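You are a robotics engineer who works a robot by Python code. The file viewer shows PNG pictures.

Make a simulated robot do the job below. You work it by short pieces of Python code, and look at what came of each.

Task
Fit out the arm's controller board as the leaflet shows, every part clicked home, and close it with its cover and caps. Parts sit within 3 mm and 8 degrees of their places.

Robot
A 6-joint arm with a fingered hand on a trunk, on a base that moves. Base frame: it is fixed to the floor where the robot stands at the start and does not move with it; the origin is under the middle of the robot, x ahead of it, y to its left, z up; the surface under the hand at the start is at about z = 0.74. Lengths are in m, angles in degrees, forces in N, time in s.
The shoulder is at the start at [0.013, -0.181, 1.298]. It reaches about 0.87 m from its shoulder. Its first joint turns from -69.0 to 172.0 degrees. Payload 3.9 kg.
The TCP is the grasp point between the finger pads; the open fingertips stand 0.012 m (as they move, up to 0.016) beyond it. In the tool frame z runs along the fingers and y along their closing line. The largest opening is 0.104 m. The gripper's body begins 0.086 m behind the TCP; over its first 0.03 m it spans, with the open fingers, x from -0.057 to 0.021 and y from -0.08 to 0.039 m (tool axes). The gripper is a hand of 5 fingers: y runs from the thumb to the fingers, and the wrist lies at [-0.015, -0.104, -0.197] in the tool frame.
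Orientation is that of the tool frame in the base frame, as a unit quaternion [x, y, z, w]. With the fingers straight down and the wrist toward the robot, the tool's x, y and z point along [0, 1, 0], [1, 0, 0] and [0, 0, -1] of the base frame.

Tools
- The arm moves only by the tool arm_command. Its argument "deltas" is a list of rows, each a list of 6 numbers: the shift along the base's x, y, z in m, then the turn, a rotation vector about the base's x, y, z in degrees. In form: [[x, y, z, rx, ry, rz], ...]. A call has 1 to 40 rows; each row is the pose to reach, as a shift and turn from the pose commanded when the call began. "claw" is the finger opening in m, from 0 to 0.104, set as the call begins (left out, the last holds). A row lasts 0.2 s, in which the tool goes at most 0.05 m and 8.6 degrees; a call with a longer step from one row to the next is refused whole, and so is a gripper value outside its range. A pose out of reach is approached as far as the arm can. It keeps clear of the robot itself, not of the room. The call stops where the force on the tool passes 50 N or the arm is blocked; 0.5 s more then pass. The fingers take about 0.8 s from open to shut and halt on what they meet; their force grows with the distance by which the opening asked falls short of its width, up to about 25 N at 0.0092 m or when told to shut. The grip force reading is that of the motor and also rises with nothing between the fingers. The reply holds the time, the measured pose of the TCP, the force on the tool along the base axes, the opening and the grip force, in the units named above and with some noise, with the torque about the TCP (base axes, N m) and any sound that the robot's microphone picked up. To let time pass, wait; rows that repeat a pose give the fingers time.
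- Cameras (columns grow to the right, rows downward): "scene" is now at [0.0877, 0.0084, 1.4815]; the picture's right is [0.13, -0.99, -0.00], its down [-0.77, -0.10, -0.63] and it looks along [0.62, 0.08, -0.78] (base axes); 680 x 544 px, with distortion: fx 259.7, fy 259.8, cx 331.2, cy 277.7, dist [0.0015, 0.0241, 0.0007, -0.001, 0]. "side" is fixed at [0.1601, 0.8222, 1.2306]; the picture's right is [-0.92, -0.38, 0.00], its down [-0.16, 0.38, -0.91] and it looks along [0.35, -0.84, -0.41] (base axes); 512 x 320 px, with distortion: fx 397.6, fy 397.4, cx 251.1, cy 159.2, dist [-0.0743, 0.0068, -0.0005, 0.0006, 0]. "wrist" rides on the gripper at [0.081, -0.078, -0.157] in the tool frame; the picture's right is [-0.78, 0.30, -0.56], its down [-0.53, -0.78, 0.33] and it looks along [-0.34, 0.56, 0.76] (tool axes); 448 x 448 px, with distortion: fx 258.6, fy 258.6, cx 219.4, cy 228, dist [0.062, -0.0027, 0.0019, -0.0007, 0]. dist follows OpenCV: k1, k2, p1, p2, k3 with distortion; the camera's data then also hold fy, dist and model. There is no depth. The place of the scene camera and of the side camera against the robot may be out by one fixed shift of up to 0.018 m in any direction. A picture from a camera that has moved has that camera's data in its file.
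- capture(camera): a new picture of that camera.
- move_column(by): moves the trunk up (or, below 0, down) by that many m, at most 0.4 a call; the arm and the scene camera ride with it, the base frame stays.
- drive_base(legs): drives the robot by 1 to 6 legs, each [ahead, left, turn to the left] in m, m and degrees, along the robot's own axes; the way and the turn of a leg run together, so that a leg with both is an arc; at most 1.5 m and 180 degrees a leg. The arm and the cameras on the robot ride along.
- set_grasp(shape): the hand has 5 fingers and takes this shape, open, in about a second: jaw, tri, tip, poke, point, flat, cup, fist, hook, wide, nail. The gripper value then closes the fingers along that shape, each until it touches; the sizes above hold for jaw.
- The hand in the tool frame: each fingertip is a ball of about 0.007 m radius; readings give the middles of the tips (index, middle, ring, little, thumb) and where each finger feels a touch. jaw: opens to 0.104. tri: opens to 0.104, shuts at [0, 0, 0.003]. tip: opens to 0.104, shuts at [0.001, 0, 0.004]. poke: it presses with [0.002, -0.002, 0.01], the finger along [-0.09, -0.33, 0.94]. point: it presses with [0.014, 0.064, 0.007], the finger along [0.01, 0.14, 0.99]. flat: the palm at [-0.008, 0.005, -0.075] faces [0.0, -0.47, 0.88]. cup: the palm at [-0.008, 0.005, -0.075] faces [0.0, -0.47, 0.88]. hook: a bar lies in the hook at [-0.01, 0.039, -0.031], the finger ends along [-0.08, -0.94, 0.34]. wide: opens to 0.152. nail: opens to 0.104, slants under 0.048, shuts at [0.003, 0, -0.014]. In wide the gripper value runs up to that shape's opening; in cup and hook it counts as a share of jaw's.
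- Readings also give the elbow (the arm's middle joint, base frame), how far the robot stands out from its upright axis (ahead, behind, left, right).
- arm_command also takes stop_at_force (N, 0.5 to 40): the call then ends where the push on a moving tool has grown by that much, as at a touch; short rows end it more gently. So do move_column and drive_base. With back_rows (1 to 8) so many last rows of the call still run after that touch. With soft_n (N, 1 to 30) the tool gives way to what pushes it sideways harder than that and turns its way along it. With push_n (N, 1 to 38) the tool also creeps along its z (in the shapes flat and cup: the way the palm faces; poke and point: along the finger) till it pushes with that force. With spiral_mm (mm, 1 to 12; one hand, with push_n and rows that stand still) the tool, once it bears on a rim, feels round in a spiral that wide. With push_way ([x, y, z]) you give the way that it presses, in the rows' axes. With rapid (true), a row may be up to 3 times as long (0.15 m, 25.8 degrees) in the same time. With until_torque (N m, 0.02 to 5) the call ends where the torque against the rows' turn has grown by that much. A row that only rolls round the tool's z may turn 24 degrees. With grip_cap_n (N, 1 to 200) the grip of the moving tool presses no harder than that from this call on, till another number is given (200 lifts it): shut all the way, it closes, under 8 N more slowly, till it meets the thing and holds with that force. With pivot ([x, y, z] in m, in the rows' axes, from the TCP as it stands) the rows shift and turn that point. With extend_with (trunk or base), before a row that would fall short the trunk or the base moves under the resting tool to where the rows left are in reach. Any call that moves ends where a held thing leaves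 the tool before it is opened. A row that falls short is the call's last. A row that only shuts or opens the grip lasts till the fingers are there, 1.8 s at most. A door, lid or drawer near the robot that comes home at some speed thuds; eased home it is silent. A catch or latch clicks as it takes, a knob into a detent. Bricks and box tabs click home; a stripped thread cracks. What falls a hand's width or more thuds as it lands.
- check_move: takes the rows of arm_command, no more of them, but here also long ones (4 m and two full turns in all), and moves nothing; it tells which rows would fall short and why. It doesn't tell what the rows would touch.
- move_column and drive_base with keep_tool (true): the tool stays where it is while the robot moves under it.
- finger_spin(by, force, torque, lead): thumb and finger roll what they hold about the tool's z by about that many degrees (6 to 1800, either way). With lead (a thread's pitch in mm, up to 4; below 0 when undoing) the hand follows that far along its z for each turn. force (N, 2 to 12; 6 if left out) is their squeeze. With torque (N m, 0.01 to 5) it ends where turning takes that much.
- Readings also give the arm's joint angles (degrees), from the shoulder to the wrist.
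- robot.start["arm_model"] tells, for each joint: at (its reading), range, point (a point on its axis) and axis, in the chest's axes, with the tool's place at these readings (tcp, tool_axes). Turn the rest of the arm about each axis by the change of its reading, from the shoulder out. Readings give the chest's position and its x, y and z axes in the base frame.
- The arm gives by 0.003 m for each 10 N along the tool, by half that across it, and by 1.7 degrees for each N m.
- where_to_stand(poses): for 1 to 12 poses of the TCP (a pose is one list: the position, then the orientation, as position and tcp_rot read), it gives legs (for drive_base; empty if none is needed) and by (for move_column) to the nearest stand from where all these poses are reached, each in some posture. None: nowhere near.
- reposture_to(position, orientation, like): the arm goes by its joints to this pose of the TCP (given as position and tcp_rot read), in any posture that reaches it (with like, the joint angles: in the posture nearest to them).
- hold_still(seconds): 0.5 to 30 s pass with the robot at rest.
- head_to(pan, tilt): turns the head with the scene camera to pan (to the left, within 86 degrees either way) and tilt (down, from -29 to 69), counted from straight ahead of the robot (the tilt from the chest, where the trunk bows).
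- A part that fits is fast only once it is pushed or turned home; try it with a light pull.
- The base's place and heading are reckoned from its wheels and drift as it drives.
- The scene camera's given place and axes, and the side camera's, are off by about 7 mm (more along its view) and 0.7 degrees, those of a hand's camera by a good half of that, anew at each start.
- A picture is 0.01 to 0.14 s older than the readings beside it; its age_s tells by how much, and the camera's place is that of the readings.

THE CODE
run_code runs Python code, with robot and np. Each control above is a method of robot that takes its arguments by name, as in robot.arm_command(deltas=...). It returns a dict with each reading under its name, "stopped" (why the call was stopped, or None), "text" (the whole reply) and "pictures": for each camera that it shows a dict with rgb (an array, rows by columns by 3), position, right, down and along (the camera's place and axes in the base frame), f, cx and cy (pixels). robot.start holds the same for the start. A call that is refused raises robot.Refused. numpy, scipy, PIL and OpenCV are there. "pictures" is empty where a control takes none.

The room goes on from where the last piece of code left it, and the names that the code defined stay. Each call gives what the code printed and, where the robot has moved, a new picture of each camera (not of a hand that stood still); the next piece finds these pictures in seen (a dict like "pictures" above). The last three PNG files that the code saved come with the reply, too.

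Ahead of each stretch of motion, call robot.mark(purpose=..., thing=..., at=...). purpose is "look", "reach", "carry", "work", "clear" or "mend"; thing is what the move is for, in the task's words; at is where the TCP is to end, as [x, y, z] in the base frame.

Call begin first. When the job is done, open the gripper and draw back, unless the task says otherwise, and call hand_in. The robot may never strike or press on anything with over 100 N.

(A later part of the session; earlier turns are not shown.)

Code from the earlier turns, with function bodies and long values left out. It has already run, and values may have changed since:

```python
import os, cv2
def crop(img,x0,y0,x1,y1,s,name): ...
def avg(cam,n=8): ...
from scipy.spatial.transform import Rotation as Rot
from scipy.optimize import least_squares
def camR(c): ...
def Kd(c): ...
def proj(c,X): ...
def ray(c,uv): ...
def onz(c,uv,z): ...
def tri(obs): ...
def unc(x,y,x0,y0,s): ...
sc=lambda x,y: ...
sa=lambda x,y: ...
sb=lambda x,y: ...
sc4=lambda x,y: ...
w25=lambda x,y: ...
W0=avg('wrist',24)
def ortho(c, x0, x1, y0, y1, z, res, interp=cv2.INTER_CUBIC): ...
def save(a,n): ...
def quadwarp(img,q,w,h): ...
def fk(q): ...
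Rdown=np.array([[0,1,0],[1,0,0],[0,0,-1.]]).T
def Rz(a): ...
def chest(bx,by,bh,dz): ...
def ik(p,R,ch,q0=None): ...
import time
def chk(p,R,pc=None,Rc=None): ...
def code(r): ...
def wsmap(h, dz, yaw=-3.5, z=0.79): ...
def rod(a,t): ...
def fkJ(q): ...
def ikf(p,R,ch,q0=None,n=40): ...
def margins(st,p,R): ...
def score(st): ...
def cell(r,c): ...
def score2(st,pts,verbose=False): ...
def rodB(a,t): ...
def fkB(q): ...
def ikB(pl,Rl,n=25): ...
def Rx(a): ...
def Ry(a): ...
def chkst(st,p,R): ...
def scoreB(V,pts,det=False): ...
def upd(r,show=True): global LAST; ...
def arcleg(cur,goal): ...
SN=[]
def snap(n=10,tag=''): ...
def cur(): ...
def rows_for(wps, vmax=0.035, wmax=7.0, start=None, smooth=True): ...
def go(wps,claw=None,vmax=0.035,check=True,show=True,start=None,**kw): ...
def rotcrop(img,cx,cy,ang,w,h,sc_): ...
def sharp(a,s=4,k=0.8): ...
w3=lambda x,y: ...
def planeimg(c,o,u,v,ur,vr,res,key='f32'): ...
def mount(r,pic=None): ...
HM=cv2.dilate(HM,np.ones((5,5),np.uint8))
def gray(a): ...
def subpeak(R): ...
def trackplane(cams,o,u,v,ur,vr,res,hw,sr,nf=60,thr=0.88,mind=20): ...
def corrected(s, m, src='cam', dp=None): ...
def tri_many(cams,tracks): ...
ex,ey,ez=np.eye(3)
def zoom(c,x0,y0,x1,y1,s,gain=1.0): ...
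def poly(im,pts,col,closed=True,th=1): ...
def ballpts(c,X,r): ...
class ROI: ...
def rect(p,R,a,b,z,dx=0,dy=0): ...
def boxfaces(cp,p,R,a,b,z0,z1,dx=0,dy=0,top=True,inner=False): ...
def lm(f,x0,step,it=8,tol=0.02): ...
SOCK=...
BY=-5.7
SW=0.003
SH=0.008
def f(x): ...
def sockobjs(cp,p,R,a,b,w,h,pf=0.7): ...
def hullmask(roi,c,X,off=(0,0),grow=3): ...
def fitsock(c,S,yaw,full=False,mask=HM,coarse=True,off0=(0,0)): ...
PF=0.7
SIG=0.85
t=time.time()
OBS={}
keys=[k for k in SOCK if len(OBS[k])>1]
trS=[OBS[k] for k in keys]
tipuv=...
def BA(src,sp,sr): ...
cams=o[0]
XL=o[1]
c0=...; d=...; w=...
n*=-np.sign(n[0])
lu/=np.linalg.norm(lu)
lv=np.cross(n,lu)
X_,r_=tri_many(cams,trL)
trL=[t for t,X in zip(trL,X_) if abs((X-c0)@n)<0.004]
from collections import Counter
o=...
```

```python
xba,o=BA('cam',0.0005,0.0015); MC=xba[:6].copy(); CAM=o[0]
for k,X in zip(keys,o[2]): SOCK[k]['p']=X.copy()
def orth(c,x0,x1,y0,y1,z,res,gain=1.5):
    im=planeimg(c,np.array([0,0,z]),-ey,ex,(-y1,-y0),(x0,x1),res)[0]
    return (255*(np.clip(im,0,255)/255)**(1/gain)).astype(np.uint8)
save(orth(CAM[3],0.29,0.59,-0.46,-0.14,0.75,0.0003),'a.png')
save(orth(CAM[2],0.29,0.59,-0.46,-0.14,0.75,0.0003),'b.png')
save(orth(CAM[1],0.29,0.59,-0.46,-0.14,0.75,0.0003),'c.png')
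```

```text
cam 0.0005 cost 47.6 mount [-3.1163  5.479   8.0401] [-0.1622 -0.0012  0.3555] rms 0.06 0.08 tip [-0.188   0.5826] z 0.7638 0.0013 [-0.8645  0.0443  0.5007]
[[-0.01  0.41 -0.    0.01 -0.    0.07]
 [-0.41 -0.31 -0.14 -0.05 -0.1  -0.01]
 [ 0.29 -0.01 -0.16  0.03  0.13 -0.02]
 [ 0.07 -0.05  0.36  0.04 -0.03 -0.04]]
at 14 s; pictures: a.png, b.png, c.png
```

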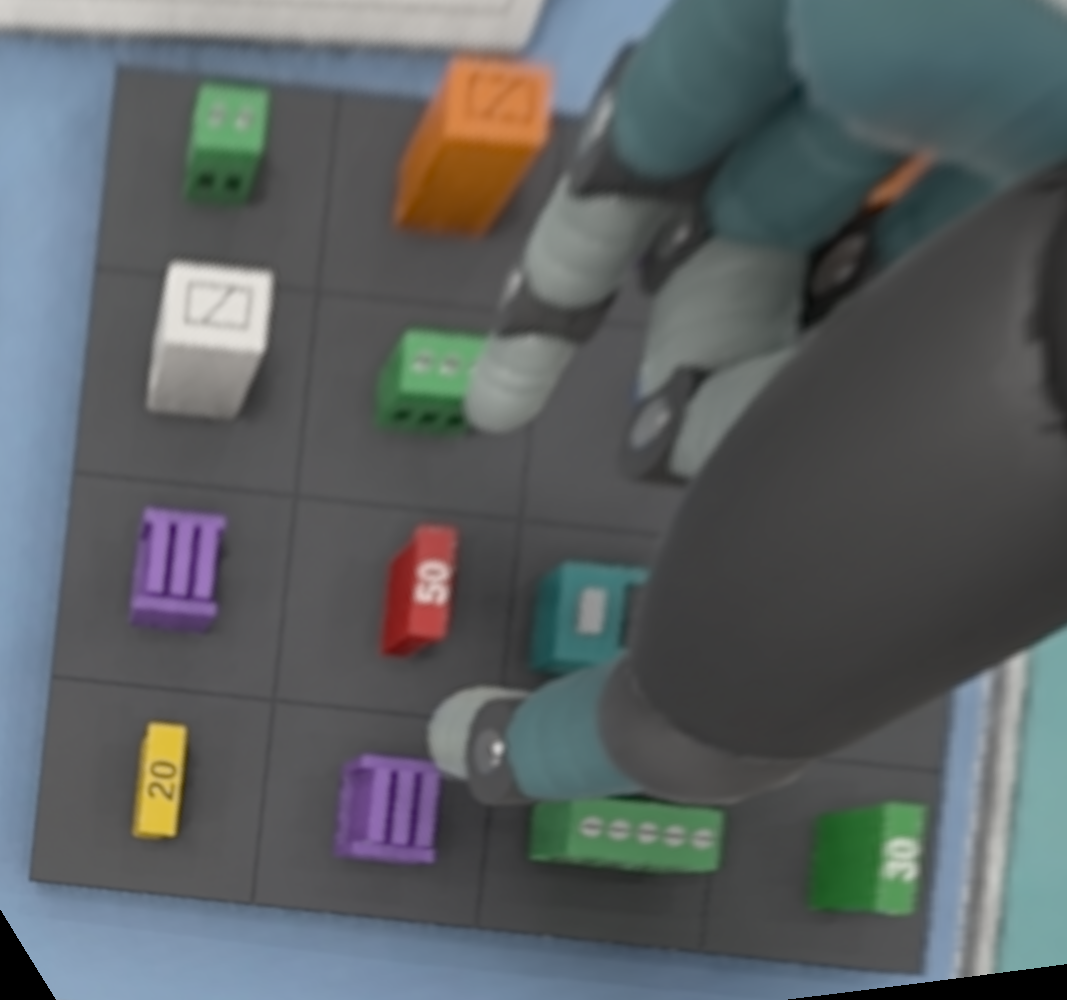

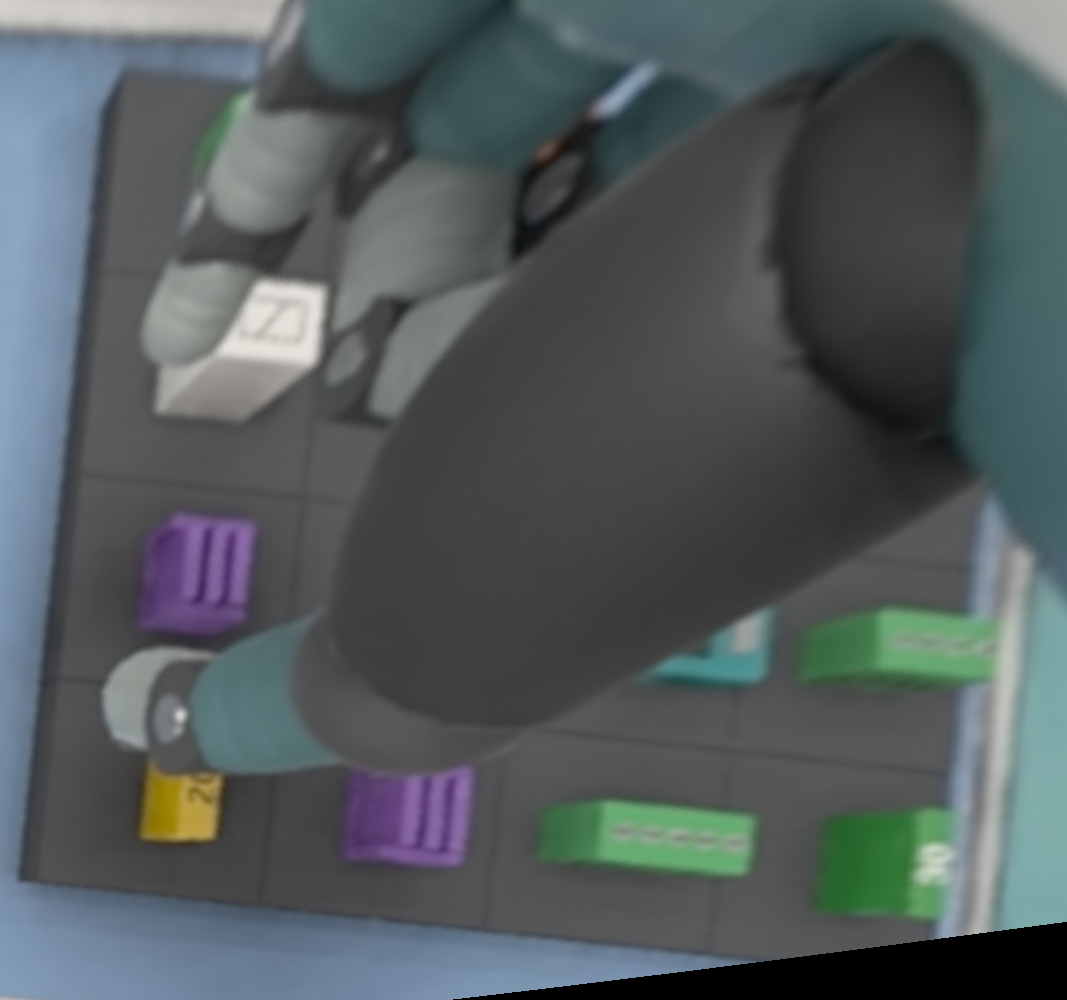

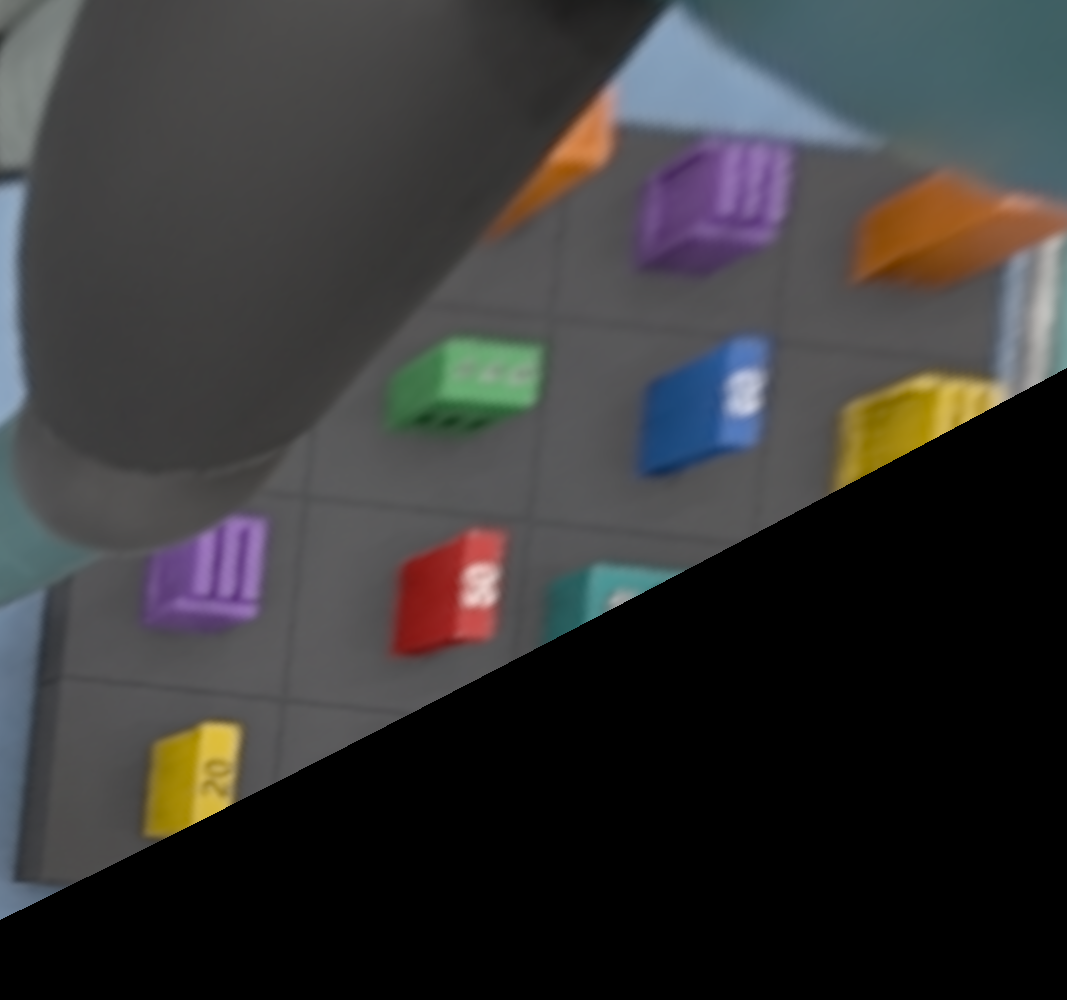

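```python
def opx(c,px,py,x1=0.59,y1=-0.14,z=0.75,res=0.0003): return proj(c,np.array([x1-py*res,y1-px*res,z]))
gi={(1,2):{3:(295,494),2:(299,494),1:(305,495)},(2,2):{3:(519,518),1:(529,519)},(1,3):{3:(272,701),1:(282,701)},(2,4):{3:(478,926),2:(486,927)},(3,4):{3:(700,949),2:(709,950)},(1,4):{3:(252,903),2:(260,904)},(0,0):{3:(117,66),2:(124,72)}}
GX=[];GI=[]
for k,ob in gi.items():
    X,e=tri([(CAM[j],opx(CAM[j],*uv)) for j,uv in ob.items()]); print(k,X,e); GX.append(X); GI.append(k)
GX=np.array(GX); GI=np.array(GI); ZT=np.median(GX[:,2])
s_=least_squares(lambda v:(v[:2]+(np.c_[-GI[:,1]*v[3],-GI[:,0]*v[4],0*GI[:,0]]@Rz(v[2]).T)[:,:2]-GX[:,:2]).ravel()*1000,[0.56,-0.175,-6,0.06,0.065]); TG_=s_.x; print(TG_,ZT,s_.fun)
def cellp(r,c): return np.r_[TG_[:2],0]+Rz(TG_[2])@[-(r+.5)*TG_[3],-(c+.5)*TG_[4],0]
DIM={'t2':(0.018,0.020,0.018),'t3':(0.018,0.028,0.018),'t4':(0.018,0.036,0.018),'t5':(0.018,0.044,0.018),'drv':(0.030,0.024,0.018),'mcu':(0.026,0.052,0.014),'rel':(0.022,0.028,0.030),'fus':(0.030,0.011,0.022)}
lay=[['t2','relO1','drvP1','relO2'],['relW','t3','fusB','drvY'],['drvP2','fusR','mcu','t4'],['fusY','drvP3','t5','fusG']]
def kind(n): return n[:3] if n[:3] in DIM else n
PART={n:dict(p=cellp(r,c)+[0,0,ZT],yaw=TG_[2],rc=(r,c)) for r,row in enumerate(lay) for c,n in enumerate(row)}
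def drawbox(im,T,c,p,R,a,b,z0,z1,col=(255,255,0)):
    for f in boxfaces(c['position'],p,R,a,b,z0,z1): poly(im,T(proj(c,f)),col)
im,T=zoom(CAM[3],20,130,310,448,3.5,1.5)
for n,P_ in PART.items():
    a,b,h=DIM[kind(n)]; drawbox(im,T,CAM[3],P_['p'],Rz(P_['yaw']),a,b,0,h)
save(im,'a.png')
```

```text
(1, 2) [ 0.4394 -0.2268  0.7549] [array([-0. , -0.1]), array([0.3, 0.4]), array([-0.2, -0.4])]
(2, 2) [ 0.4316 -0.2919  0.7563] [array([ 0., -0.]), array([-0.,  0.])]
(1, 3) [ 0.3783 -0.2199  0.7556] [array([ 0., -0.]), array([-0.,  0.])]
(2, 4) [ 0.3123 -0.2798  0.7565] [array([-0. ,  0.1]), array([ 0. , -0.1])]
(3, 4) [ 0.3057 -0.3435  0.7579] [array([-0. ,  0.1]), array([ 0. , -0.1])]
(1, 4) [ 0.319  -0.214   0.7561] [array([-0. ,  0.1]), array([ 0. , -0.1])]
(0, 0) [ 0.5635 -0.1744  0.7559] [array([-0.2,  0.2]), array([ 0.2, -0.2])]
[ 0.5641 -0.1743 -5.9859  0.0598  0.0652] 0.7560998290668536 [-1.1845  0.136  -0.1132  0.3223  0.459  -0.5182  0.1228  0.7099 -0.0433 -0.4472  0.2071 -0.2746  0.5521  0.0718]
at 14 s; pictures: a.png
```

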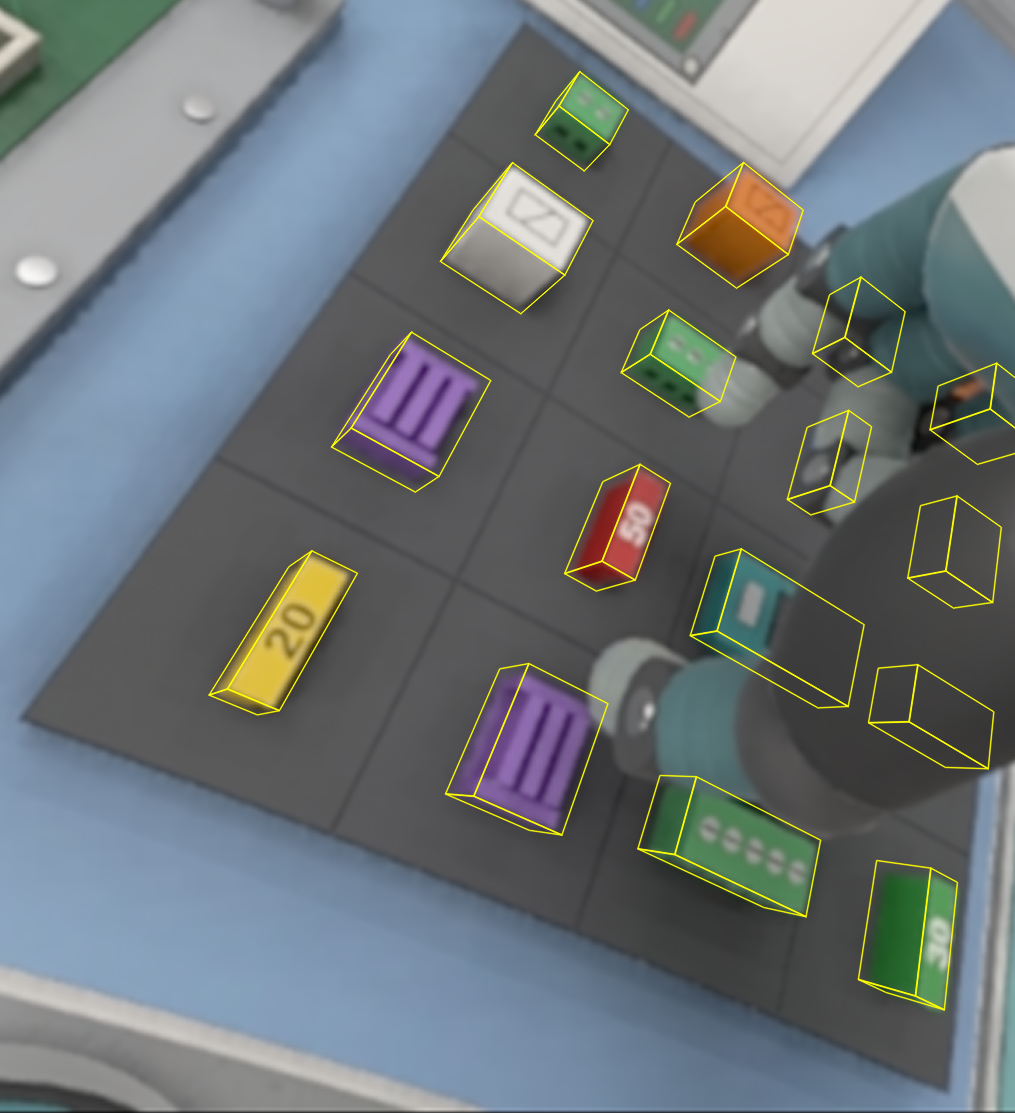

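```python
def mkmask(pts,s=2.5,grow=2):
    m=np.zeros((448,448),np.uint8); cv2.fillPoly(m,[np.int32(np.round(((np.array(pts,float)+.5)/s-.5)*16))],1,8,4)
    return cv2.dilate(m,cv2.getStructuringElement(cv2.MORPH_ELLIPSE,(2*grow+1,2*grow+1)))
PALM=[(700,465),(745,435),(810,422),(860,435),(990,515),(1125,590),(1125,1125),(980,1125),(975,1070),(880,930),(845,835),(780,870),(700,895),(670,918),(630,920)]
M50=mkmask([(640,585),(615,595),(590,618),(575,632),(555,625),(548,600),(560,580),(590,550),(625,515),(645,487)]+PALM+[(580,897),(495,880),(490,860),(470,820),(485,790),(515,782),(545,797),(603,795),(612,750),(640,700),(615,675),(630,640)])
# start view into the present frame via the leaflet
W0['f32']=W0['rgb'].astype(np.float32); W0['quat']=np.array(robot.start['tcp_rot']); W0['tcp']=np.array(robot.start['position'])
def shiftcam(c,d):
    R=Rot.from_rotvec(d[3:]).as_matrix(); c=dict(c); piv=np.array([0.45,-0.2,0.78])
    c['position']=piv+R@(c['position']-piv)+d[:3]
    for k in('right','down','along'): c[k]=R@c[k]
    if 'pt' in c: c['pt']=piv+R@(c['pt']-piv)+d[:3]; c['Rt']=R@c['Rt']
    return c
cw=corrected(W0,MC)
man=[((w25(203,531)),np.r_[TG_[:2],ZT]),(w25(245,708),cellp(0.5,0.5)+[0,0,ZT]),(w25(363,773),cellp(0.5,1.5)+[0,0,ZT]),(w25(157,838),cellp(1.5,0.5)+[0,0,ZT]),(w25(294,903),cellp(1.5,1.5)+[0,0,ZT]),(w25(20,1014),cellp(2.5,0.5)+[0,0,ZT])]
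s_=least_squares(lambda v:np.concatenate([proj(shiftcam(cw,np.r_[v[:2],0,0,0,v[2]]),X)-uv for uv,X in man]),[0,0,0]); print(s_.x,s_.fun)
cw1=shiftcam(cw,np.r_[s_.x[:2],0,0,0,s_.x[2]])
tr0=trackplane([CAM[2],CAM[3],cw1],c0,lu,lv,(-0.24,0.28),(-0.14,0.2),0.0004,22,14,nf=80,thr=0.9,mind=28)
tr0=[t for t in tr0 if 2 in t]
def onplane(c,uv,o,n): d=ray(c,uv)[0]; return c['position']+d*((o-c['position'])@n)/(d@n)
XLs=tri_many(CAM,trL)[0]; lc=XLs.mean(0); ln=np.linalg.svd(XLs-lc,full_matrices=False)[2][2]
man2=[(t[2],onplane(CAM[3] if 1 in t else CAM[2],t[1] if 1 in t else t[0],lc,ln)) for t in tr0]
s_=least_squares(lambda v:np.r_[np.concatenate([proj(shiftcam(cw1,v),X)-uv for uv,X in man2])/0.15,np.concatenate([proj(shiftcam(cw1,v),X)-uv for uv,X in man])/0.5,v[2]/0.001,v[3:5]/0.003],np.zeros(6),loss='soft_l1'); print(len(man2),s_.x,np.abs(s_.fun).mean())
CW=shiftcam(cw1,s_.x)
VIEWS=[(CAM[1],M50),(CAM[2],M50),(CAM[3],M50),(CW,HM)]
def partobjs(cp,p,R,k,d):
    a,b,h=d[:3]
    if k=='drv':
        e,hb,fw,fp=d[3:7]   # end wall thickness, base height, fin width, fin pitch
        O=[boxfaces(cp,p,R,a,b,0.0005,hb)]
        loc=R.T@(cp-p); sx=np.sign(loc[0]); sy=np.sign(loc[1])
        O.append(boxfaces(cp,p,R,e,b,hb,h,dx=-sx*(a-e)/2))
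        for j in (-1,0,1): O.append(boxfaces(cp,p,R,a-2*e,fw,hb,h,dy=sy*j*fp))
        O.append(boxfaces(cp,p,R,e,b,hb,h,dx=sx*(a-e)/2))
        return [dict(faces=f) for f in O]
    O=[dict(faces=boxfaces(cp,p,R,a,b,0.0005,h))]
    if k=='mcu':
        O.append(dict(faces=[rect(p,R,0.0175,0.0175,h)])); O.append(dict(faces=[rect(p,R,0.0125,0.006,h,dy=0.0178)])); O.append(dict(faces=[rect(p,R,0.0125,0.006,h,dy=-0.0178)]))
    return O
DIM={k:list(v) for k,v in DIM.items()}; DIM['drv']=[0.028,0.022,0.018,0.003,0.006,0.004,0.0062]
def partroi(c,mask,p,R,k,d,rad=3,minvis=0.45):
    X=[rect(p,R,d[0],d[1],z) for z in (0,d[2])]; roi=ROI(c,X,pad=6,sig=SIG,mask=mask)
    if not roi.ok: return None
    hm=hullmask(roi,c,X,grow=0); full=cv2.contourArea(cv2.convexHull(np.float32(proj(c,np.reshape(X,(-1,3))))))
    if (hm*roi.w).sum()<minvis*full: return None
    if k in('drv','mcu'): roi.w=roi.w*hullmask(roi,c,X,grow=rad)
    else: roi.band(c,partobjs(c['position'],p,R,k,d),rad)
    return roi
def fitpart(n,views,free_dims=True,rounds=2):
    P_=PART[n]; k=kind(n); x=np.r_[P_['p'][:2],P_['yaw'],DIM[k]]; nf=len(x) if free_dims else 3
    for rd in range(rounds):
        rs=[(c,partroi(c,m,np.r_[x[:2],P_['p'][2]],Rz(x[2]),k,x[3:],4 if rd==0 else 3)) for c,m in views]; rs=[r for r in rs if r[1] is not None]
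        if not rs: return None
        def f(y):
            z=np.r_[y,x[nf:]]; return np.concatenate([r.solve(c,partobjs(c['position'],np.r_[z[:2],P_['p'][2]],Rz(z[2]),k,z[3:])) for c,r in rs])
        y,e=lm(f,x[:nf],([1e-4,1e-4,0.3]+[1.5e-4]*7)[:nf]); x[:nf]=y
    return x,e,len(rs)
t=time.time(); FP={}
for n in PART:
    o=fitpart(n,VIEWS)
    if o: FP[n]=o[0]; print(n,o[2],'dxy',np.round((o[0][:2]-PART[n]['p'][:2])*1000,1),round(o[0][2],1),np.round(o[0][3:]*1000,1),round(o[1],1))
print(time.time()-t)
```

```text
[-0.0012 -0.0174 -0.0361] [-0.5862  0.5748  0.6958 -0.2653  0.9556  0.7151 -1.8666 -0.5719 -0.0632  0.2675  0.7746 -0.3574]
98 [-0.0009 -0.0003 -0.0002 -0.0009  0.0021  0.0017] 0.34244965573311104
t2 2 dxy [0.4 0.3] -6.1 [16.2 18.2 17.6] 5.2
relO1 2 dxy [ 0.1 -0.5] -6.2 [20.2 26.  29.8] 9.3
drvP1 2 dxy [ 1.8 -1.4] -6.7 [39.7 44.  18.5  9.1 13.2  4.6  6.5] 7.0
relO2 1 dxy [15.3 -3. ] -5.9 [51.7 25.3 26.3] 9.7
relW 3 dxy [0.1 0.6] -6.1 [20.1 26.3 29.8] 5.6
t3 3 dxy [-0.3 -0.1] -5.8 [16.1 25.3 18. ] 3.5
fusB 2 dxy [-0.2 -0.9] -5.8 [26.9  9.1 21.2] 15.5
drvY 1 dxy [-0.2  2.7] -3.2 [27.5 12.5 21.6  4.8  7.6  3.8  7.2] 9.1
drvP2 4 dxy [0.8 1.3] -6.4 [26.6 21.8 18.1  3.1 15.1  4.7  6.5] 4.6
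fusR 3 dxy [-0.5  0.2] -5.8 [28.2  9.  21.4] 20.1
mcu 1 dxy [-0.5  1.8] -6.3 [26.5 51.2 19.5] 5.4
t4 2 dxy [-1.1  1.4] -6.4 [15.9 32.3 24.4] 12.3
fusY 3 dxy [-0.2  0.6] -6.1 [29.3 10.  20.6] 9.4
drvP3 2 dxy [0.3 0.1] -6.3 [29.4 20.4 18.5  3.5 11.3  4.4  6.4] 4.3
t5 2 dxy [-1.2 -0.6] -5.7 [16.3 40.9 18.1] 4.5
fusG 2 dxy [-1.9  6.2] -6.8 [28.3 10.5 27.6] 16.2
39.60662579536438
at 14 s; pictures: none, as the robot has not moved
```

```python
YAW=-6.0; Rw=Rz(YAW)@Rdown
pm=PART['mcu']['p']
robot.mark(purpose='reach',thing='controller module (step 2)',at=[float(pm[0]),float(pm[1]),0.769])
r=go([([pm[0],pm[1]+0.015,0.82],Rw),([pm[0],pm[1],0.797],Rw)],claw=0.042)
s=snap(20,'mcu hover'); c=corrected(s,MC); print(pm,c['pt'],np.degrees(Rot.from_matrix(c['Rt']@Rw.T).as_rotvec()),s['tips'])
im,T=zoom(c,0,0,448,448,2.5,1.4); save(im,'a.png')
im,T=zoom(c,140,200,290,380,6,1.4)
drawbox(im,T,c,pm,Rz(YAW),0.026,0.051,0,0.015)
for t_ in s['tips'][[0,4]]: poly(im,T(ballpts(c,c['pt']+c['Rt']@t_,0.007)),(255,0,0))
save(im,'b.png')
```

```text
{'t': 16.0, 'stopped': None, 'position': [0.3998, -0.3217, 0.798], 'tcp_rot': [0.743, 0.67, 0.001, -0.002], 'force': [0.0, -0.5, 0.4], 'finger_gap': 0.0403, 'gripper_force': 0.1} joints allow a turn about the tool's z of: [90.0, -60.0]
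[ 0.3983 -0.3209  0.7561] [ 0.3995 -0.3221  0.7982] [ 0.067  -0.0507  0.105 ] [[ 0.0002  0.0277  0.0038]
 [-0.0084 -0.0031 -0.0478]
 [-0.0251 -0.0064 -0.0552]
 [-0.0368 -0.0077 -0.0621]
 [ 0.0006 -0.0292  0.0031]]
at 16 s; pictures: scene, wrist, side, a.png, b.png
```

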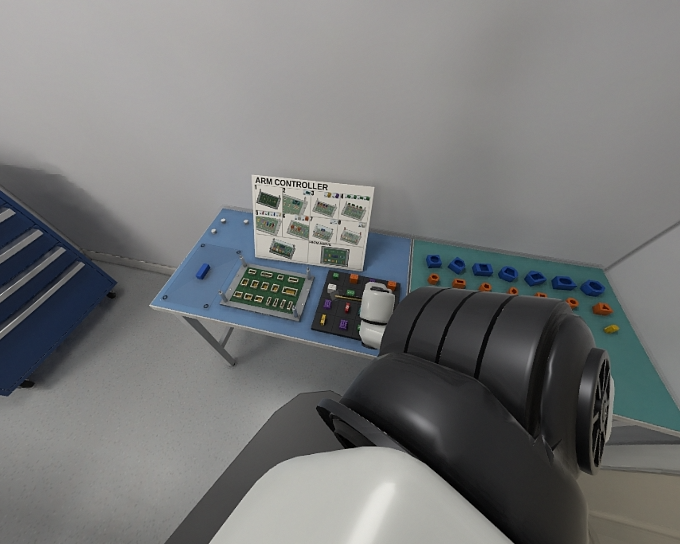

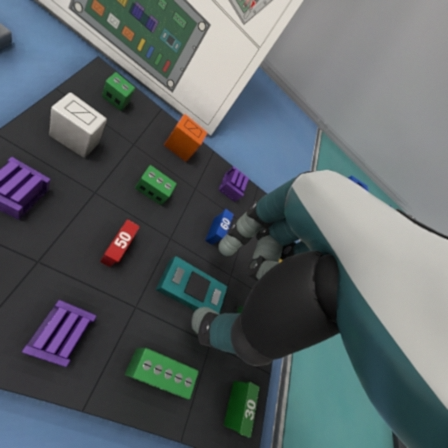

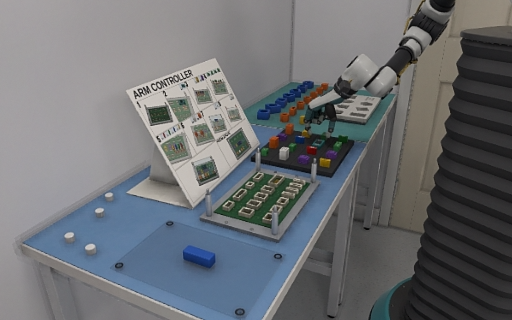

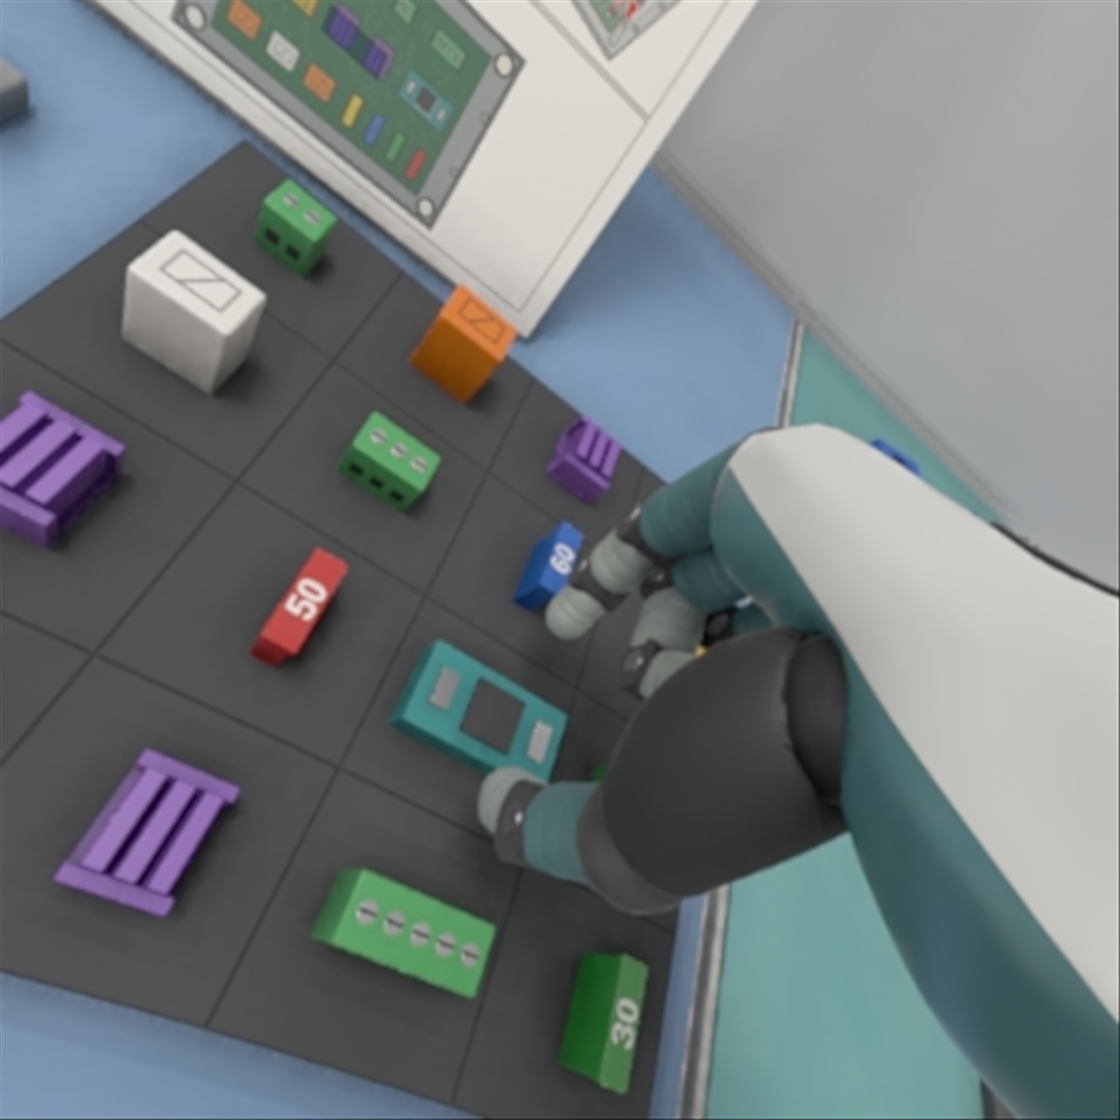

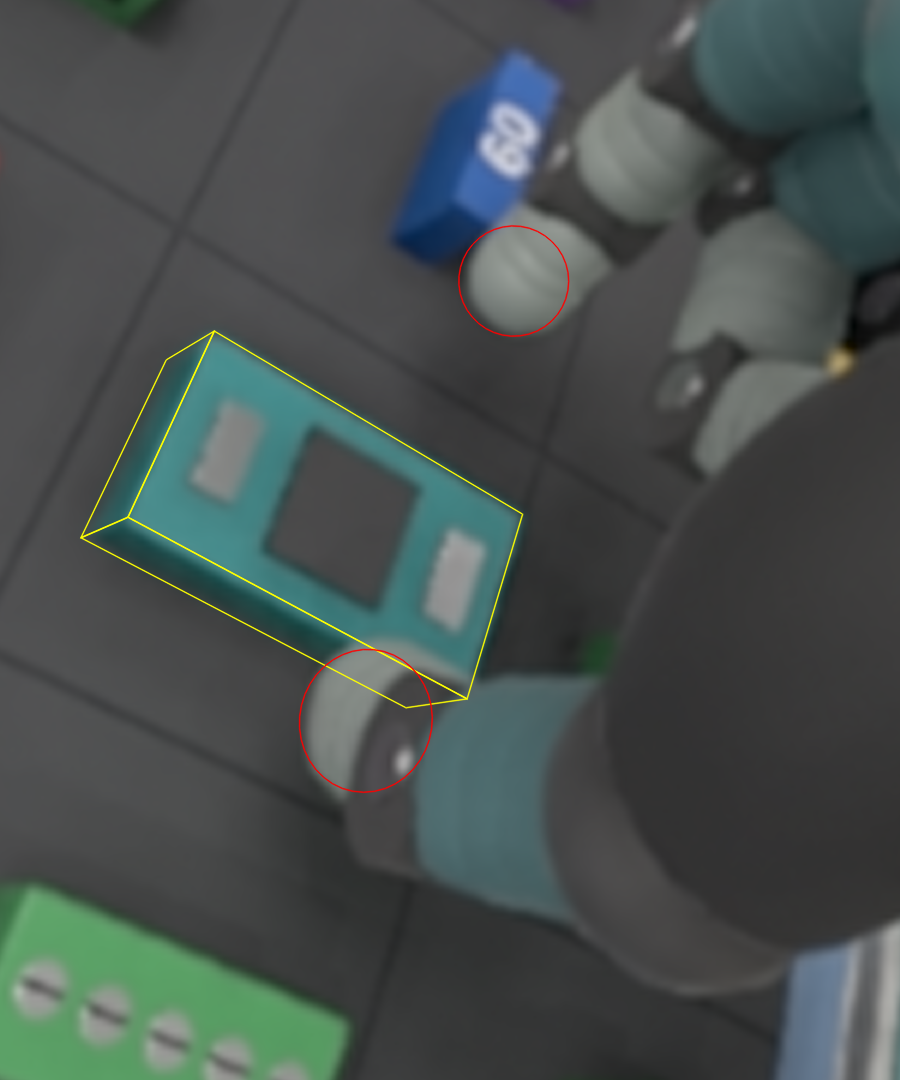

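```python
M42=mkmask([(640,585),(610,605),(585,630),(570,640),(550,632),(543,610),(557,590),(585,555),(622,520),(645,487)]+PALM+[(580,885),(497,865),(490,840),(476,810),(485,775),(512,764),(548,782),(603,782),(612,750),(640,700),(615,675),(630,640)])
CH=c
DIM.update({'t2':[0.016,0.018,0.018],'t3':[0.016,0.0255,0.018],'t4':[0.016,0.033,0.018],'t5':[0.016,0.0405,0.018],'rel':[0.020,0.026,0.030],'fus':[0.029,0.0095,0.021],'mcu':[0.025,0.050,0.015],'drv':[0.028,0.022,0.018,0.003,0.006,0.0045,0.0064]})
def partobjs(cp,p,R,k,d):
    a,b,h=d[:3]
    if k=='drv':
        e,hb,fw,fp=d[3:7]
        O=[boxfaces(cp,p,R,a,b,0.0005,hb)]
        loc=R.T@(cp-p); sx=np.sign(loc[0]); sy=np.sign(loc[1])
        O.append(boxfaces(cp,p,R,e,b,hb,h,dx=-sx*(a-e)/2))
        for j in (-1,0,1): O.append(boxfaces(cp,p,R,a-2*e,fw,hb,h,dy=sy*j*fp))
        O.append(boxfaces(cp,p,R,e,b,hb,h,dx=sx*(a-e)/2))
        return [dict(faces=f) for f in O]
    O=[dict(faces=boxfaces(cp,p,R,a,b,0.0005,h))]
    if k=='mcu':
        O.append(dict(faces=[rect(p,R,0.0165,0.0175,h)])); O.append(dict(faces=[rect(p,R,0.012,0.006,h,dy=0.0175),rect(p,R,0.012,0.006,h,dy=-0.0175)]))
    if k=='fus': O.append(dict(faces=[rect(p,R,0.012,0.0065,h)]))
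    return O
def partroi(c,mask,p,R,k,d,rad=3,minvis=0.45):
    X=[rect(p,R,d[0],d[1],z) for z in (0,d[2])]; roi=ROI(c,X,pad=6,sig=SIG,mask=mask)
    if not roi.ok: return None
    hm=hullmask(roi,c,X,grow=0); full=cv2.contourArea(cv2.convexHull(np.float32(proj(c,np.reshape(X,(-1,3))))))
    if (hm*roi.w).sum()<minvis*full: return None
    if k in('drv','mcu'): roi.w=roi.w*hullmask(roi,c,X,grow=rad)
    else: roi.band(c,partobjs(c['position'],p,R,k,d)[:1],rad)
    if k=='fus': roi.w=roi.w*(1-hullmask(roi,c,rect(p,R,0.015,0.009,d[2]),grow=1))
    if k[0]=='t':
        roi.w=roi.w*(1-hullmask(roi,c,rect(p,R,0.006,d[1]-0.004,d[2]),grow=1))
        roi.w=roi.w*(1-hullmask(roi,c,[rect(p,R,0,d[1]-0.005,z,dx=-d[0]/2) for z in (0.005,0.011)],grow=1))
    return roi
VIEWS=[(CAM[1],M50),(CAM[2],M50),(CAM[3],M50),(CW,HM),(CH,M42)]
def showfit(n,x,views,sc_=6):
    ims=[];k=kind(n); p=np.r_[x[:2],PART[n]['p'][2]]
    for c,m in views:
        r=partroi(c,m,p,Rz(x[2]),k,x[3:])
        if r is None: continue
        pr=r.solve(c,partobjs(c['position'],p,Rz(x[2]),k,x[3:]),img=True); w=r.w[...,None]
        a=np.vstack([r.im*1.4,pr*1.4*(0.5+0.5*w),128+3*(r.im-pr)*w]); ims.append(np.pad(a,((0,max(0,200-a.shape[0])),(0,2),(0,0)))[:200])
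    return cv2.resize(np.clip(np.hstack(ims),0,255).astype(np.uint8),None,fx=sc_,fy=sc_,interpolation=cv2.INTER_CUBIC)
for n in PART:
    o=fitpart(n,VIEWS)
    if o: FP[n]=o[0]; print(n,o[2],'dxy',np.round((o[0][:2]-PART[n]['p'][:2])*1000,1),round(o[0][2],1),np.round(o[0][3:]*1000,1),round(o[1],1))
save(showfit('drvP3',FP['drvP3'],VIEWS,5),'a.png'); save(showfit('fusR',FP['fusR'],VIEWS,5),'b.png'); save(showfit('mcu',FP['mcu'],VIEWS,5),'c.png')
```

```text
t2 3 dxy [ 0.4 -0.1] -6.5 [16.  18.  18.3] 7.3
relO1 3 dxy [-0.4  0.4] -3.4 [20.3 26.9 30.9] 14.1
drvP1 3 dxy [ 1.6 -1.5] -4.9 [40.2 41.9 18.4  9.7 16.2  4.8  6.5] 7.8
relO2 1 dxy [ 0.7 -1.8] -7.4 [22.3 24.4 26.6] 9.9
relW 4 dxy [0.4 0.2] -5.7 [19.9 25.6 30.1] 10.9
t3 4 dxy [-0.3 -0.2] -5.5 [16.  25.3 19.1] 4.7
fusB 3 dxy [-0.4 -0.9] -6.5 [29.2  9.3 21.8] 4.0
drvY 1 dxy [-0.2  2.5] -3.4 [27.6 12.9 21.4  4.8  8.   4.2  7.1] 9.1
drvP2 5 dxy [1.1 0.8] -6.4 [26.1 23.  17.5  3.2  1.7  4.2  6.5] 6.3
fusR 4 dxy [-0.2 -0.1] -6.2 [29.2  9.6 22.3] 6.5
mcu 2 dxy [-0.8  0.4] -6.0 [26.7 51.1 16.1] 5.9
t4 2 dxy [-0.6  1. ] -5.6 [16.9 30.4 25.1] 12.6
fusY 3 dxy [-0.2  0.4] -5.9 [29.2  9.5 20.4] 6.4
drvP3 3 dxy [ 0.4 -0.3] -6.1 [26.7 22.1 17.8  3.3  1.5  4.5  6.6] 5.6
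t5 3 dxy [ 0.  -1.3] -6.1 [16.4 40.8 17.4] 4.8
fusG 3 dxy [-0.2 -2.5] -6.5 [29.6 10.1 20.1] 7.4
at 16 s; pictures: a.png, b.png, c.png
```

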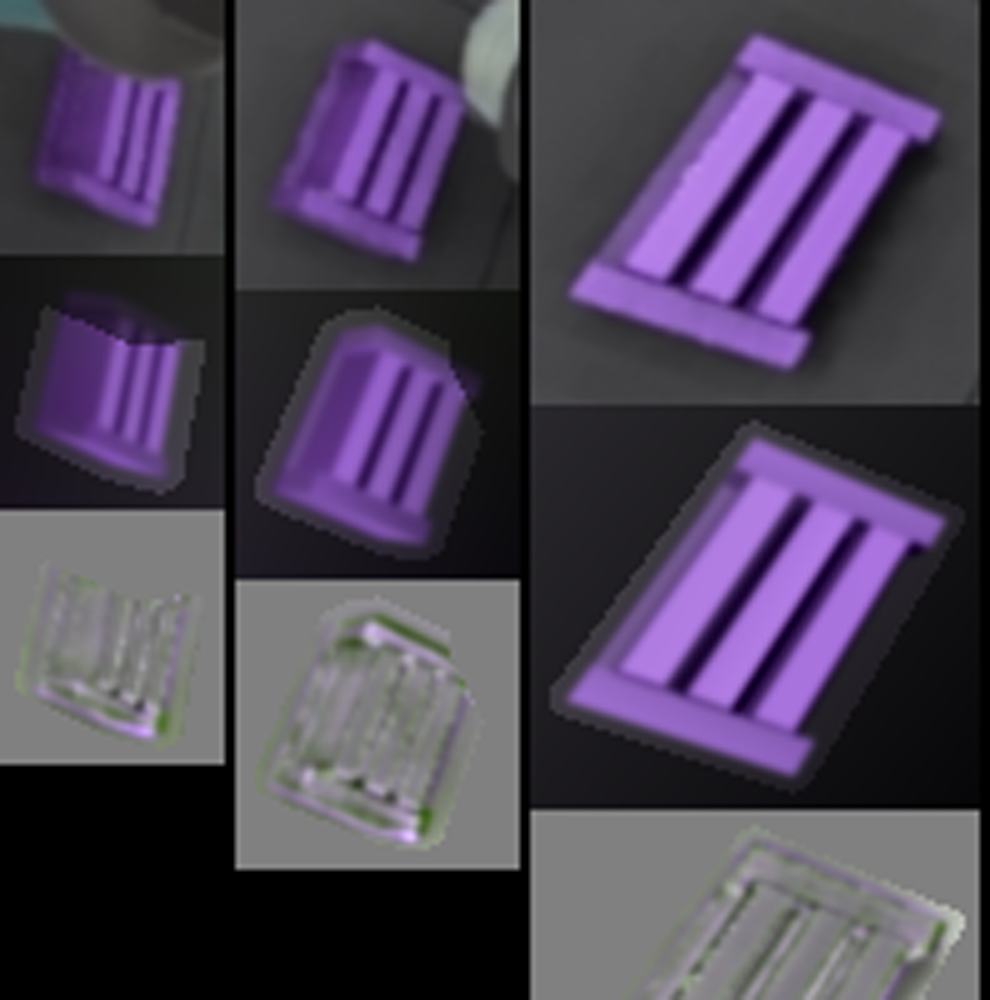

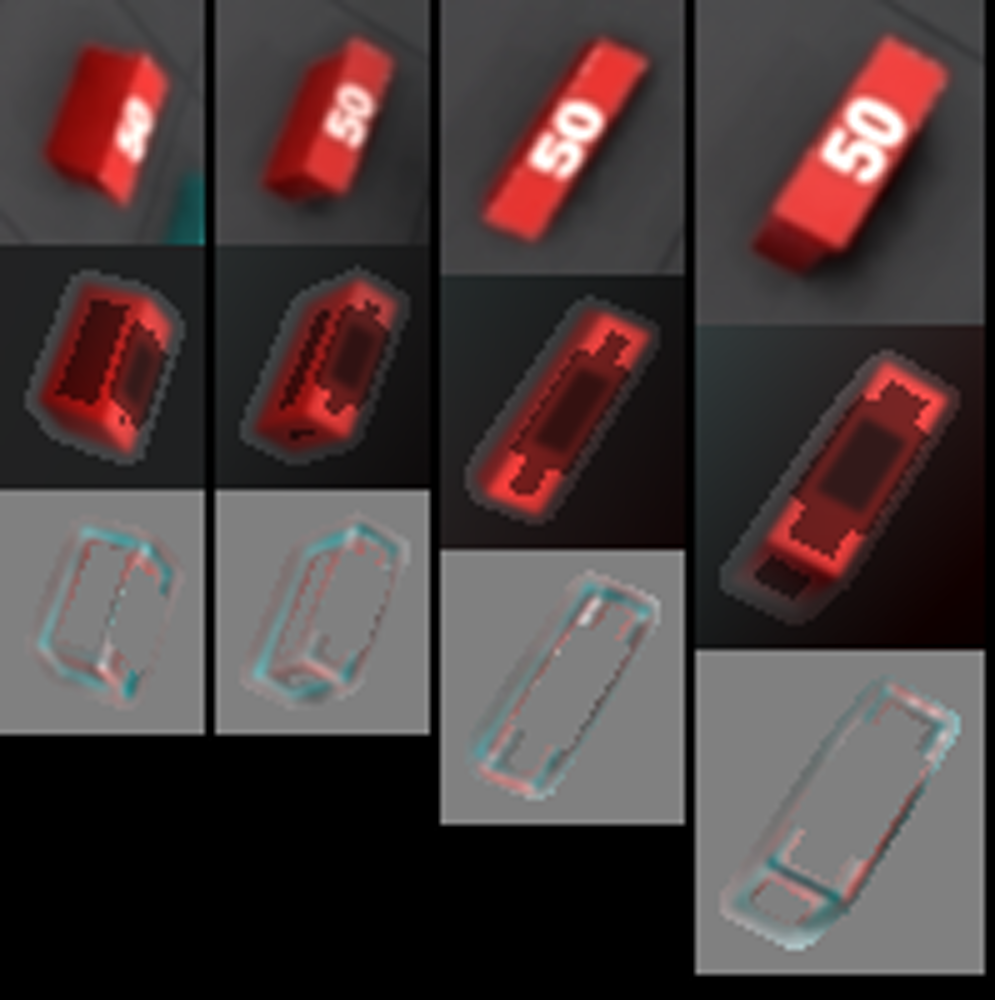

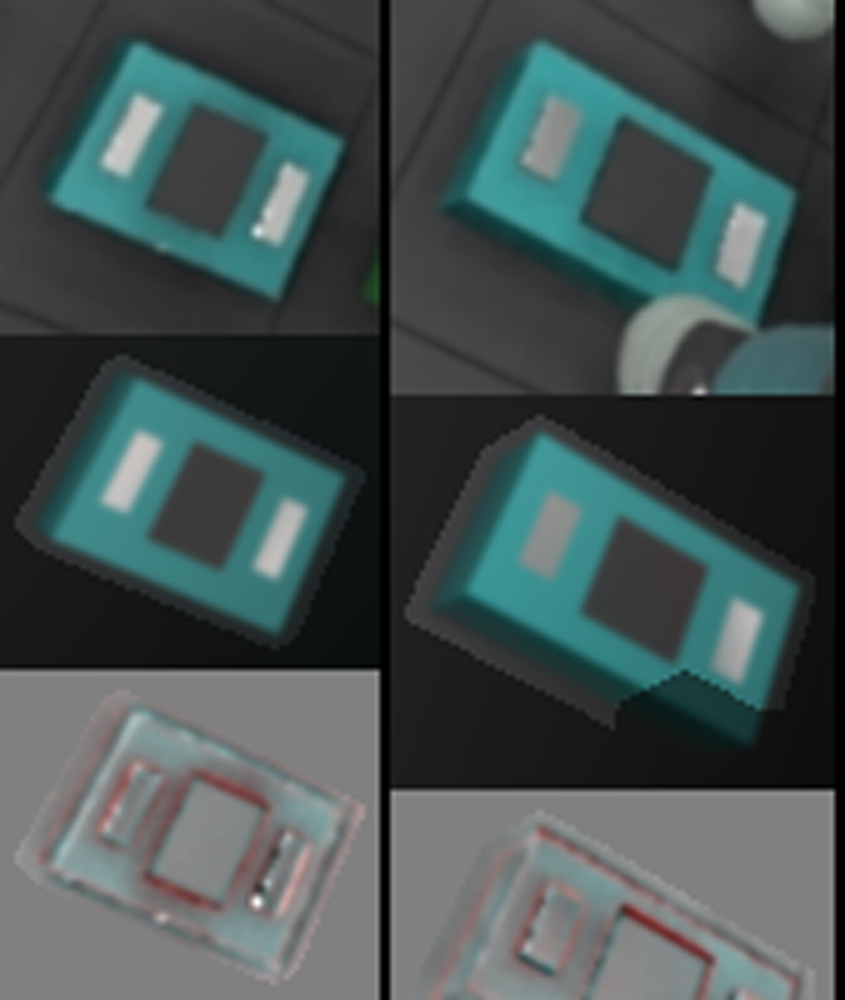

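```python
GAM=2.2
def solve(s,c,objs,off=(0,0),img=False,grad=True):
    L=s.layers(c,objs,off); n=len(L)
    sel=np.ones(s.w.size,bool) if img else s.w.ravel()>0
    L=L.reshape(n,-1)[:,sel]; u=s.u.ravel()[sel]; v=s.v.ravel()[sel]
    A=(np.concatenate([L,L*u,L*v]) if grad else L).T.astype(float)
    g=np.maximum(s.im.reshape(-1,3)[sel],1)/255; y=g**GAM; w0=s.w.ravel()[sel]
    reg=np.r_[np.full(n,0.01),np.full(A.shape[1]-n,0.8)]; pr=np.zeros_like(y)
    for ch in range(3):
        w=w0*(np.maximum(g[:,ch],0.2)/0.5)**(1-GAM); mu=(y[:,ch]*w*w).sum()/max((w*w).sum(),1e-6); Aw=A*w[:,None]
        pr[:,ch]=A@np.linalg.solve(Aw.T@Aw+np.diag(reg),Aw.T@((y[:,ch]-mu)*w))+mu
    t=0.1**GAM; pg=np.where(pr>t,np.maximum(pr,t)**(1/GAM),0.1+(pr-t)*0.1/t/GAM)*255
    if img: return pg.reshape(s.im.shape)
    r=(pg-g*255)*w0[:,None]
    return (r/(1+(r/14)**2)**0.25).ravel()
ROI.solve=solve
for GAM in (1.0,1.5,2.2):
    print(GAM,[np.round(np.r_[o[0][2:6]*1000,o[0][7],o[1]],2) for o in [fitsock(CAM[2],SOCK[k],-6,full=True) for k in ('d4','t4','mcu')]])
```

```text
1.0 [array([28.62, 23.46,  3.41,  8.81,  0.87,  7.13]), array([16.89, 35.65,  3.86,  7.96,  0.77,  6.59]), array([26.67, 51.42,  2.42,  6.31,  1.01, 10.17])]
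1.5 [array([28.37, 23.21,  3.16,  9.  ,  0.82,  7.11]), array([16.62, 35.38,  3.54,  7.92,  0.73,  6.5 ]), array([26.98, 51.38,  2.38,  6.69,  0.88, 10.  ])]
2.2 [array([28.05, 22.86,  2.82,  9.19,  0.75,  7.16]), array([16.15, 34.99,  3.03,  7.94,  0.71,  6.42]), array([26.89, 51.12,  2.3 ,  6.48,  0.75,  9.83])]
at 16 s; pictures: none, as the robot has not moved
```

```python
DIM.update({'t2':[0.016,0.018,0.018,0.001],'t3':[0.016,0.0255,0.018,0.001],'t4':[0.016,0.033,0.018,0.001],'t5':[0.016,0.0405,0.018,0.001],'rel':[0.020,0.026,0.030,0.001],'fus':[0.029,0.0095,0.021,0.002],'mcu':[0.026,0.051,0.015,0.002,0.0172,0.012,0.006,0.0175],'drv':[0.027,0.022,0.018,0.002,0.0033,0.016,0.0045,0.0065]})
def partobjs(cp,p,R,k,d):
    a,b,h,z0=d[:4]
    if k=='drv':
        e,he,fw,fp=d[4:8]; hb=z0+0.0015
        O=[boxfaces(cp,p,R,a,b,z0,hb)]
        loc=R.T@(cp-p); sx=np.sign(loc[0]); sy=np.sign(loc[1])
        O.append(boxfaces(cp,p,R,e,b,hb,he,dx=-sx*(a-e)/2))
        for j in (-1,0,1): O.append(boxfaces(cp,p,R,a-2*e,fw,hb,h,dy=sy*j*fp))
        O.append(boxfaces(cp,p,R,e,b,hb,he,dx=sx*(a-e)/2))
        return [dict(faces=f) for f in O]
    O=[dict(faces=boxfaces(cp,p,R,a,b,z0,h))]
    if k=='mcu':
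        O.append(dict(faces=[rect(p,R,d[4],d[4],h+0.0005)])); O.append(dict(faces=[rect(p,R,d[5],d[6],h+0.0005,dy=d[7]),rect(p,R,d[5],d[6],h+0.0005,dy=-d[7])]))
    return O
def fitpart(n,views,free_dims=True,rounds=2,x0=None):
    P_=PART[n]; k=kind(n); x=np.r_[P_['p'][:2],P_['yaw'],DIM[k]] if x0 is None else np.array(x0); nf=len(x) if free_dims else 3; xi=x.copy()
    for rd in range(rounds):
        rs=[(c,partroi(c,m,np.r_[x[:2],P_['p'][2]],Rz(x[2]),k,x[3:],4 if rd==0 else 3,0.6)) for c,m in views]; rs=[r for r in rs if r[1] is not None]
        if not rs: return None
        def f(y):
            z=np.r_[y,x[nf:]]; return np.concatenate([r.solve(c,partobjs(c['position'],np.r_[z[:2],P_['p'][2]],Rz(z[2]),k,z[3:])) for c,r in rs]+[(z[3:]-xi[3:])/0.001*20])
        y,e=lm(f,x[:nf],([1e-4,1e-4,0.3]+[1.5e-4]*9)[:nf]); x[:nf]=y
    return x,e,len(rs)
SIG=0.8
for GAM in (1.0,2.2):
    for n in ('fusR','relW','t3','drvP2','drvP3','mcu'):
        o=fitpart(n,VIEWS); FP[n]=o[0]; print(GAM,n,o[2],'dxy',np.round((o[0][:2]-PART[n]['p'][:2])*1000,1),round(o[0][2],1),np.round(o[0][3:]*1000,1),round(o[1],2))
save(showfit('drvP2',FP['drvP2'],VIEWS,5),'a.png'); save(showfit('relW',FP['relW'],VIEWS,5),'b.png')
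```

```text
1.0 fusR 4 dxy [-0.2 -0. ] -6.1 [29.1  9.7 22.   2. ] 5.73
1.0 relW 4 dxy [0.4 0.2] -5.5 [20.1 25.6 30.1  1.2] 8.38
1.0 t3 4 dxy [-0.3 -0.2] -5.4 [16.  25.3 19.2  0.8] 4.37
1.0 drvP2 4 dxy [1.7 0.8] -6.0 [28.2 22.5 17.6 -1.2  4.  14.   4.2  6.5] 4.46
1.0 drvP3 3 dxy [ 0.6 -0.3] -6.0 [27.2 22.5 17.8 -0.6  3.4 14.4  4.5  6.7] 4.91
1.0 mcu 2 dxy [-0.7  0.4] -6.0 [26.7 51.3 15.6  3.7 18.4 12.   6.2 18. ] 4.06
2.2 fusR 4 dxy [-0.2 -0. ] -6.2 [28.6  9.3 21.8  1.5] 5.71
2.2 relW 4 dxy [0.3 0.2] -5.8 [19.5 25.  30.1  1. ] 8.46
2.2 t3 4 dxy [-0.3 -0.1] -5.4 [15.4 24.8 19.2  0.9] 4.33
2.2 drvP2 4 dxy [1.7 0.8] -6.1 [28.1 22.2 17.6 -1.1  4.1 13.6  3.8  6.5] 4.41
2.2 drvP3 3 dxy [ 0.3 -0.2] -5.9 [28.  22.3 18.  -0.9  3.9 13.7  4.2  6.6] 5.84
2.2 mcu 2 dxy [-0.7  0.3] -6.1 [26.3 50.7 15.6  2.7 18.8 11.6  5.7 18. ] 4.06
at 16 s; pictures: a.png, b.png
```

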